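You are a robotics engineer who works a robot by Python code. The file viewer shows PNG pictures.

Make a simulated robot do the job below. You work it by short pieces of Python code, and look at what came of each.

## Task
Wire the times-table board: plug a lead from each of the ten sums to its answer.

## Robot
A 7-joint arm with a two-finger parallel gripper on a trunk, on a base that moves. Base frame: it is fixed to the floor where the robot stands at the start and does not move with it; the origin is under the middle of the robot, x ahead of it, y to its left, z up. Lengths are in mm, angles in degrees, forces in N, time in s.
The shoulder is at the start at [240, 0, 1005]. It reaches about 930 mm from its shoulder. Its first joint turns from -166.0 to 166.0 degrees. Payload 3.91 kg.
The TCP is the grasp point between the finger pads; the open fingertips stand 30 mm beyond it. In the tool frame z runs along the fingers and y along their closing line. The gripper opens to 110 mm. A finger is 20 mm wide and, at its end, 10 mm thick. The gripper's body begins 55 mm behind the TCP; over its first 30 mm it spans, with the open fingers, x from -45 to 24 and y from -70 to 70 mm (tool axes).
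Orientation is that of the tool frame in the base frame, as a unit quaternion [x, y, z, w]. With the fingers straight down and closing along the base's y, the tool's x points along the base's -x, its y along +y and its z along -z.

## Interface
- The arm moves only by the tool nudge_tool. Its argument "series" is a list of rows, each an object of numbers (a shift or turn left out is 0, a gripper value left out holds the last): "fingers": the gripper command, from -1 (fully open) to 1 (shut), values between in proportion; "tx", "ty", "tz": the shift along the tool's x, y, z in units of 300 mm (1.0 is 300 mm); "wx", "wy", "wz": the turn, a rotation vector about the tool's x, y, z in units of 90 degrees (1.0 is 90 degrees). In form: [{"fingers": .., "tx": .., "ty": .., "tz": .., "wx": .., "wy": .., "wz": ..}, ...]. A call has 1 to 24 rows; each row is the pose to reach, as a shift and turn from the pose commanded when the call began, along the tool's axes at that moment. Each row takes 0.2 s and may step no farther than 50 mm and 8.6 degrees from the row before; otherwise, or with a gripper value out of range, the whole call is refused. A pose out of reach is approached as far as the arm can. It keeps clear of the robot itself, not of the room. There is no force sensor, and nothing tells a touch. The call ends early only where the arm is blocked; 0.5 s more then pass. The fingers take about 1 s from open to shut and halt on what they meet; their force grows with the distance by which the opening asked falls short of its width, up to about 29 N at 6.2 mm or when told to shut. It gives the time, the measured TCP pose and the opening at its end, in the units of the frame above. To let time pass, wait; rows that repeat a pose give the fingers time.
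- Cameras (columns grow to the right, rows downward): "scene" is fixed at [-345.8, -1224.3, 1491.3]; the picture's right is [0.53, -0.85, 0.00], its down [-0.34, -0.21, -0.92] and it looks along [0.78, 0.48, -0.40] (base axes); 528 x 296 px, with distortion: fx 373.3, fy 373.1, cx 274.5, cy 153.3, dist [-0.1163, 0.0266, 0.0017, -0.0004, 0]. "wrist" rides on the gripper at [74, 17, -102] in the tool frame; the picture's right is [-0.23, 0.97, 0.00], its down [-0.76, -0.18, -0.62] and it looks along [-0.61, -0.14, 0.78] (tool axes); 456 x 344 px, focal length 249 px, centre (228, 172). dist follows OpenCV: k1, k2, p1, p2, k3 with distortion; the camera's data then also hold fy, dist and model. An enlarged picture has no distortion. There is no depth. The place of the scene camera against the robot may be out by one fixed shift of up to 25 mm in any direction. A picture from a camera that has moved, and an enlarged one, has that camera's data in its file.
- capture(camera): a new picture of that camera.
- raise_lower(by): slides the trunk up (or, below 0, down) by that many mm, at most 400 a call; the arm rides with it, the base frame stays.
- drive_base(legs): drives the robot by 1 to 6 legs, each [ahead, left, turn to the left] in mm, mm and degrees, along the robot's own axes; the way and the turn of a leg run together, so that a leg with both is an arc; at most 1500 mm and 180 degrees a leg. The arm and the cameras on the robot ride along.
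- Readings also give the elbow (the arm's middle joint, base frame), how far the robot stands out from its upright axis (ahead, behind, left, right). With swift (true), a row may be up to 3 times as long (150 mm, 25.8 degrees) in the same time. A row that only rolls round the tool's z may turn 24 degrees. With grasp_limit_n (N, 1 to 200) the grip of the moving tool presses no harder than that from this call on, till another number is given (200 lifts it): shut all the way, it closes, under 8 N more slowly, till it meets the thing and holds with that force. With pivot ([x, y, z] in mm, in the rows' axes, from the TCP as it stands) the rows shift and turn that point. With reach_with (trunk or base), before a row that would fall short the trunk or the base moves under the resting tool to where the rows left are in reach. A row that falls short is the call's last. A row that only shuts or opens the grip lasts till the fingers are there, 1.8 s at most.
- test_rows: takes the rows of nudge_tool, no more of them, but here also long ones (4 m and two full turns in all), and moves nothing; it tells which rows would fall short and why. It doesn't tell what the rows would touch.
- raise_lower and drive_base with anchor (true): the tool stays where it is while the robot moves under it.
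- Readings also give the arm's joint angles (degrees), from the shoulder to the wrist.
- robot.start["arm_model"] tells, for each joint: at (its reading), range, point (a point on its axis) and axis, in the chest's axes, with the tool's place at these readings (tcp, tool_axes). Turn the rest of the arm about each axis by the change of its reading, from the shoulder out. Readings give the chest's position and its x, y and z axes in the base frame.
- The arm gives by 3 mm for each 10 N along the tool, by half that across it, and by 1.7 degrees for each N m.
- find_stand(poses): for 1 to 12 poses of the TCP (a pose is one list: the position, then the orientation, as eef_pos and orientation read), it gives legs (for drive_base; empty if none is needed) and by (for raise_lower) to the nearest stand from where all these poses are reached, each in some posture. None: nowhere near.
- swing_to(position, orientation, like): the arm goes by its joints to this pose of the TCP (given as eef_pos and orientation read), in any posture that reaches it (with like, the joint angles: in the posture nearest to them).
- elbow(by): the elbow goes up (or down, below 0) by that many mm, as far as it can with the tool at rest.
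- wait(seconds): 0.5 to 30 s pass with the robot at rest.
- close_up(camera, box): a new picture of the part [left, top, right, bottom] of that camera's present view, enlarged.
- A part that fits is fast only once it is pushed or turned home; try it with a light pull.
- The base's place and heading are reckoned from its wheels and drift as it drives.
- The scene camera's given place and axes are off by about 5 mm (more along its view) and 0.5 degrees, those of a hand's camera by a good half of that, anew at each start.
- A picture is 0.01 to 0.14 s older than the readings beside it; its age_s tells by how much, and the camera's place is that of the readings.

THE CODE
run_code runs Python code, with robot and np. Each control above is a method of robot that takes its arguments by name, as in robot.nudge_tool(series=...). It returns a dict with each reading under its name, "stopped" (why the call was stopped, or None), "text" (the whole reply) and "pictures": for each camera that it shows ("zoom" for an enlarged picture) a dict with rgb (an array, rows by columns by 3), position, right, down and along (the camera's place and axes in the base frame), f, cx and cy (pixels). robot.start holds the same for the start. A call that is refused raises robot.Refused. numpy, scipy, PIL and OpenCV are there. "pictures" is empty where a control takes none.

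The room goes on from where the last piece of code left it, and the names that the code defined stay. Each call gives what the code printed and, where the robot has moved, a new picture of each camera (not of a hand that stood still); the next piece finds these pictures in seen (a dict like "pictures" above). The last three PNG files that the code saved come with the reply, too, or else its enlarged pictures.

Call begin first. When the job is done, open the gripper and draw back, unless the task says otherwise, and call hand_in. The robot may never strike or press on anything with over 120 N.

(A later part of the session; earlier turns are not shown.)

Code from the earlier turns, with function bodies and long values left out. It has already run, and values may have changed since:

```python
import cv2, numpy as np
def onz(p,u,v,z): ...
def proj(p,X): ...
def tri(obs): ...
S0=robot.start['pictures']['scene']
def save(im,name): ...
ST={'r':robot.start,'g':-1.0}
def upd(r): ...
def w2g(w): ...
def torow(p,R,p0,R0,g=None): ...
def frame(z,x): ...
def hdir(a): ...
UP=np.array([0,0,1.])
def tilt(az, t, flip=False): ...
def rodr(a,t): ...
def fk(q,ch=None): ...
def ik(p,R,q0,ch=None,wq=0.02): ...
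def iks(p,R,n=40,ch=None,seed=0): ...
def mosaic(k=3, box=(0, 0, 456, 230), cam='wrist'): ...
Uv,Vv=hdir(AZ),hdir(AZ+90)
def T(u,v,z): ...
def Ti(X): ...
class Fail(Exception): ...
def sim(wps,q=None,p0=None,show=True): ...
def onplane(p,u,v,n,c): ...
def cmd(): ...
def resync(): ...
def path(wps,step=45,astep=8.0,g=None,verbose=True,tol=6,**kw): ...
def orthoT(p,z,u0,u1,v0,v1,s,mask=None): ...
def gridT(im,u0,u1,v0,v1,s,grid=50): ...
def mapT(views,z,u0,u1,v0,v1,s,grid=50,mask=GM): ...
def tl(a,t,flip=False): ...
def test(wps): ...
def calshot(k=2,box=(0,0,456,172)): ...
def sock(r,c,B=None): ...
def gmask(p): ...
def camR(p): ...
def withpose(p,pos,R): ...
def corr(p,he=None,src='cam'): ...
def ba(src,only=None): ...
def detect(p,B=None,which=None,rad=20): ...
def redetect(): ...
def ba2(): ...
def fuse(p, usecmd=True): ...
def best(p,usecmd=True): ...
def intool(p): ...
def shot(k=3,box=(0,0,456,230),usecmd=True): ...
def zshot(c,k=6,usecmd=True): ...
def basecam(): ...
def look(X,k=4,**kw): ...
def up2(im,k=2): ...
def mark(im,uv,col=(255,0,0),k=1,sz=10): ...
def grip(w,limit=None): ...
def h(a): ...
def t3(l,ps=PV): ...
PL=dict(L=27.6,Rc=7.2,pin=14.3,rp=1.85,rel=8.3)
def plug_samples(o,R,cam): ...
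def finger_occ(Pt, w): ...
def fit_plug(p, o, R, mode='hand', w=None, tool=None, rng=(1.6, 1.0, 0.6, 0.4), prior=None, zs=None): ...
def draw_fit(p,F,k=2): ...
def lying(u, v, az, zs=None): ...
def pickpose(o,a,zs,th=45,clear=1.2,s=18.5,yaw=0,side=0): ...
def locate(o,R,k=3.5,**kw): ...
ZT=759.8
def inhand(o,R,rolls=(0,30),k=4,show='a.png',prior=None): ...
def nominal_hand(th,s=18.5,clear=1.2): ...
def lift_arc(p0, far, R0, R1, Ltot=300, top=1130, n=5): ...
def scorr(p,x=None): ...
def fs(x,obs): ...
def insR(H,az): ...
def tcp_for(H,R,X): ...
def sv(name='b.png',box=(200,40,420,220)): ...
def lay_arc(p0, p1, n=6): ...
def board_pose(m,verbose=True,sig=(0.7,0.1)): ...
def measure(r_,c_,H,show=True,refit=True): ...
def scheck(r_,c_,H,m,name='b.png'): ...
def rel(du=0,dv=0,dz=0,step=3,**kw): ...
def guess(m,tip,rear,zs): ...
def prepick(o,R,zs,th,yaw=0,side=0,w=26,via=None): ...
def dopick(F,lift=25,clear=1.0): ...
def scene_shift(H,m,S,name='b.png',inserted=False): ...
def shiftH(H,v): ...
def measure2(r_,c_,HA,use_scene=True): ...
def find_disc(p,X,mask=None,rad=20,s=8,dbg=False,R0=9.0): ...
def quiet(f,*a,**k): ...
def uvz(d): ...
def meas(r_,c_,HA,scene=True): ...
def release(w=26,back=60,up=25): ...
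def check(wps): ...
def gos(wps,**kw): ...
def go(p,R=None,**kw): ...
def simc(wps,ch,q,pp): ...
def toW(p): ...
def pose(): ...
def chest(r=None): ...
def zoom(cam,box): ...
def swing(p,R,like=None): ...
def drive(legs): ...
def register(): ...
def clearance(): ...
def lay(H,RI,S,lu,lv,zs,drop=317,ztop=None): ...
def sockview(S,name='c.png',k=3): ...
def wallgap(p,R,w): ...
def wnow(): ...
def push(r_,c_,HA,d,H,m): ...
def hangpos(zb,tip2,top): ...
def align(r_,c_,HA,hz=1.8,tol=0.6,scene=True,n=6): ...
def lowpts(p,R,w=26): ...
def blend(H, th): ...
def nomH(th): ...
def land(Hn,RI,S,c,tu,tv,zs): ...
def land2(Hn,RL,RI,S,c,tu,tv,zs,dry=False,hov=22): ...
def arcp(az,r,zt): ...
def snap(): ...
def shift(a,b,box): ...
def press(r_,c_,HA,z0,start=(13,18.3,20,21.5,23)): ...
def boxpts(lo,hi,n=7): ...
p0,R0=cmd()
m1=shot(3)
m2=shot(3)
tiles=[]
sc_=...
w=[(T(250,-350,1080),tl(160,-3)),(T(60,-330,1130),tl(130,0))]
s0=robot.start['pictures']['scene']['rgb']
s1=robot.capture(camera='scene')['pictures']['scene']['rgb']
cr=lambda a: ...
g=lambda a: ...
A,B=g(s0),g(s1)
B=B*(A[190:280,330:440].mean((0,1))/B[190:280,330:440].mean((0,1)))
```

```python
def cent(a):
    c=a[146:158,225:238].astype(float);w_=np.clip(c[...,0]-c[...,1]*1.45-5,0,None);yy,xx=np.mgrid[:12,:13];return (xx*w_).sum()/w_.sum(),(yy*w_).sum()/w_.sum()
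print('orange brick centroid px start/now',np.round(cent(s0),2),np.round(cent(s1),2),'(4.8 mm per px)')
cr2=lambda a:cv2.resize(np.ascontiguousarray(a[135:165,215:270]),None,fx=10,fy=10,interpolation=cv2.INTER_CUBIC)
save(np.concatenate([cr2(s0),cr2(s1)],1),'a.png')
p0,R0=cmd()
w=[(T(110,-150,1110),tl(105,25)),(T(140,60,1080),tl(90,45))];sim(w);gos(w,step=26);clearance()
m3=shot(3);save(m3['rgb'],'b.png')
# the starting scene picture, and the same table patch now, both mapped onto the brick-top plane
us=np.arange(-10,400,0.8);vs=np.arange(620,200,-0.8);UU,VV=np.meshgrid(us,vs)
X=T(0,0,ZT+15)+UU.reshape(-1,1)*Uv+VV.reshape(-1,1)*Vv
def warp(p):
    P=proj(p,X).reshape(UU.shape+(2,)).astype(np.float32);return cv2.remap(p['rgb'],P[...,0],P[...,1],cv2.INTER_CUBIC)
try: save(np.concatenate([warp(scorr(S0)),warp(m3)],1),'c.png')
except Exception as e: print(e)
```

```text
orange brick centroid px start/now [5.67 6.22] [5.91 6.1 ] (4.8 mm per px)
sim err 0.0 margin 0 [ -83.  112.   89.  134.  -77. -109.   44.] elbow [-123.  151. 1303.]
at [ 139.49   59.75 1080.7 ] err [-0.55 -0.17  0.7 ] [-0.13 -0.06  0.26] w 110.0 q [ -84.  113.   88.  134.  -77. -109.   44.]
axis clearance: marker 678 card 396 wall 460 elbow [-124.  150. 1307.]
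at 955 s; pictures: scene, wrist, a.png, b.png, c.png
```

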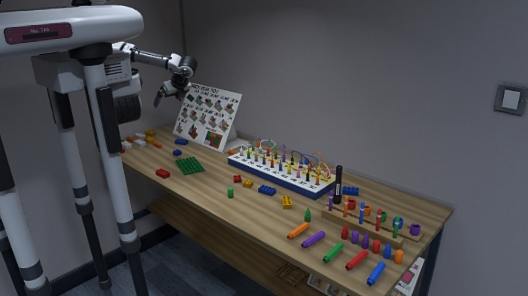

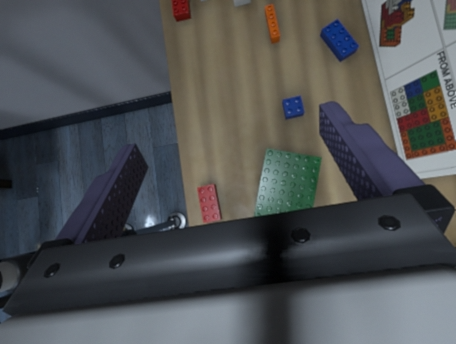

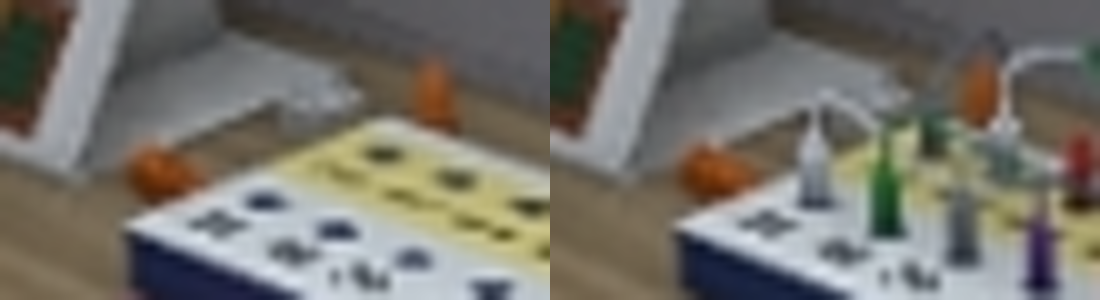

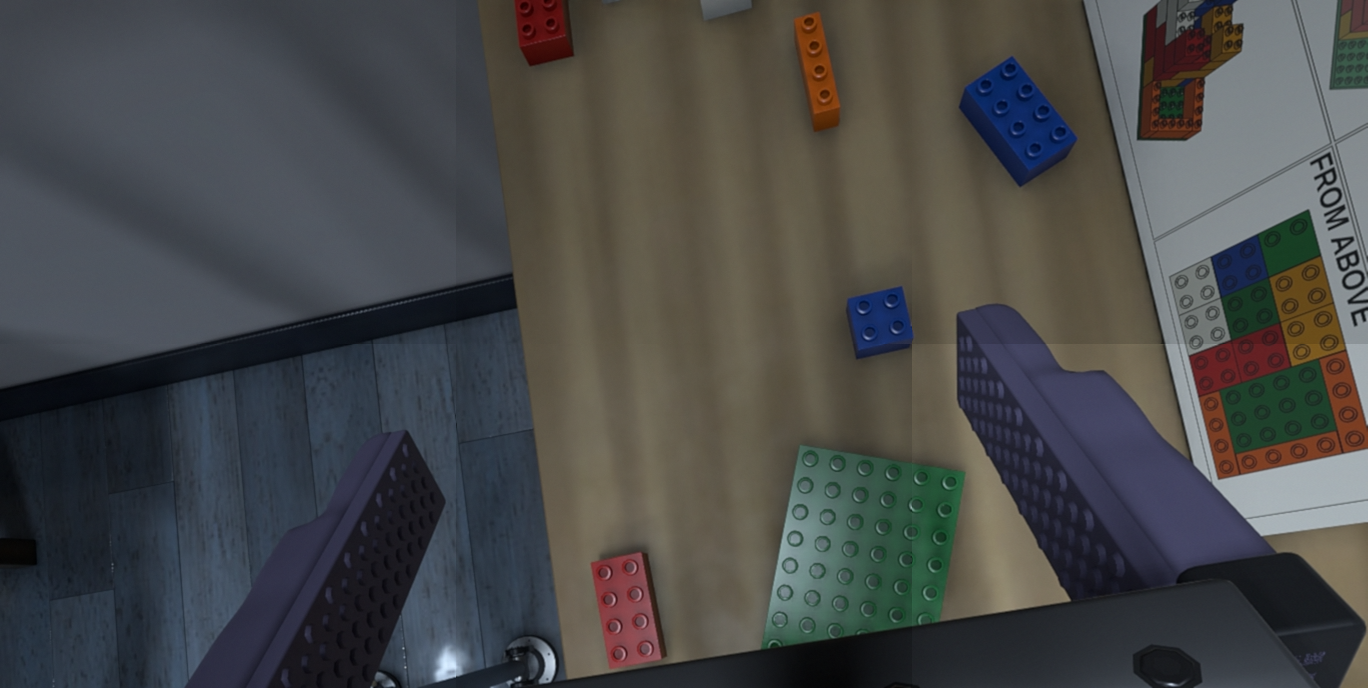

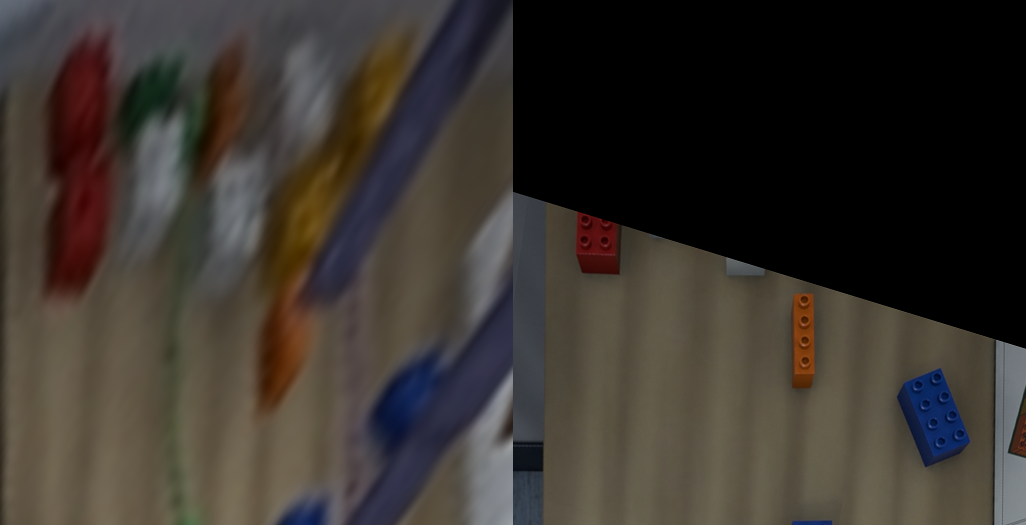

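```python
w=[(T(140,250,1060),tl(90,45))];sim(w)
try:
    gos(w,step=26);m3=shot(3);save(np.concatenate([warp(scorr(S0)),warp(m3)],1),'c.png')
except Fail as e: print('skip',e)
w=[(T(130,0,1120),tl(100,25)),(T(60,-250,1140),tl(120,0))];sim(w);gos(w,step=26);clearance()
upd(robot.wait(seconds=2));print(ST['r']['width'])
zb=sv('b.png',(215,120,350,205))
```

```text
sim err 0.0 margin 10 [-98. 110.  97. 117. -62. -90.  69.] elbow [-207.  164. 1287.]
at [ 141.77  248.92 1061.7 ] err [ 1.58 -1.34  1.7 ] [-0.31 -0.02  0.19] w 110.0 q [-98. 109.  95. 117. -62. -91.  70.]
sim err 0.0 margin 3 [ -69.  121.   61.  139. -131.  -83.  -15.] elbow [ -56.   92. 1365.]
at [  61.45 -250.95 1141.3 ] err [ 1.28 -1.17  1.3 ] [ 0.12 -0.22  0.08] w 110.0 q [ -61.  110.   59.  139. -126.  -94.  -24.]
axis clearance: marker 562 card 574 wall 538 elbow [  -4.  101. 1304.]
110.0
at 964 s; pictures: scene, wrist, c.png, b.png
```

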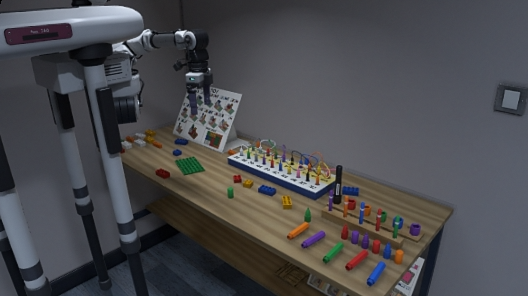

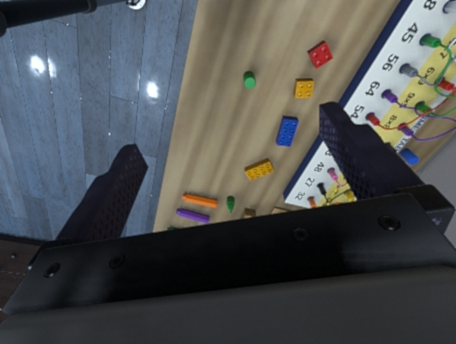

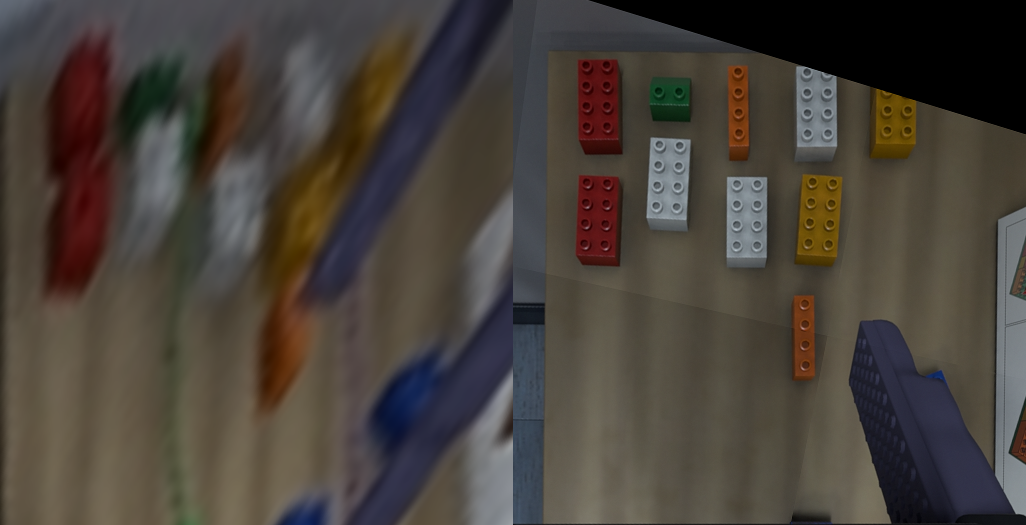

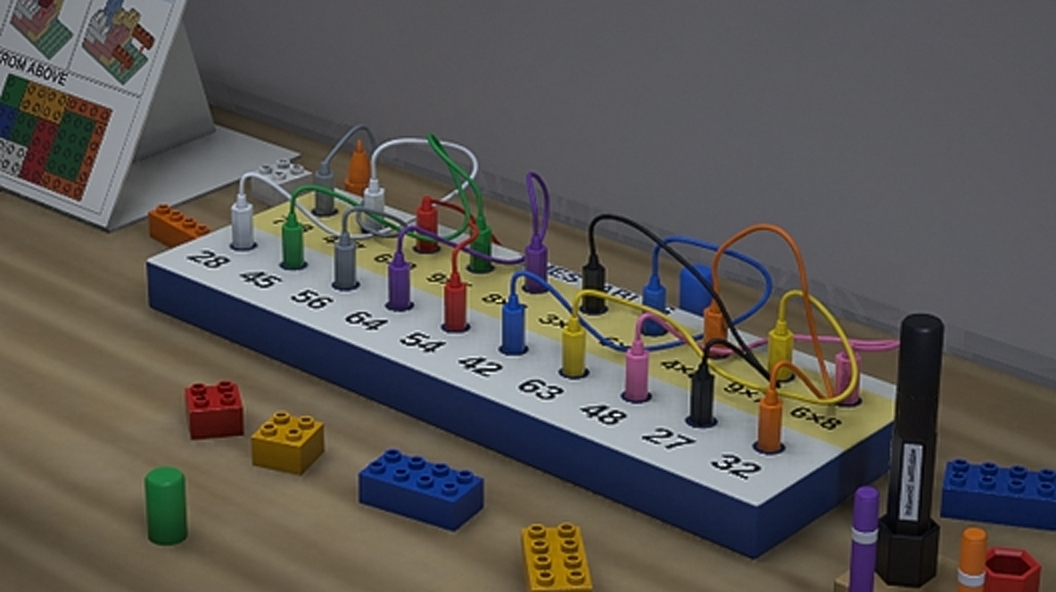

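Request:
hand_in()

```text
Handed in.
```

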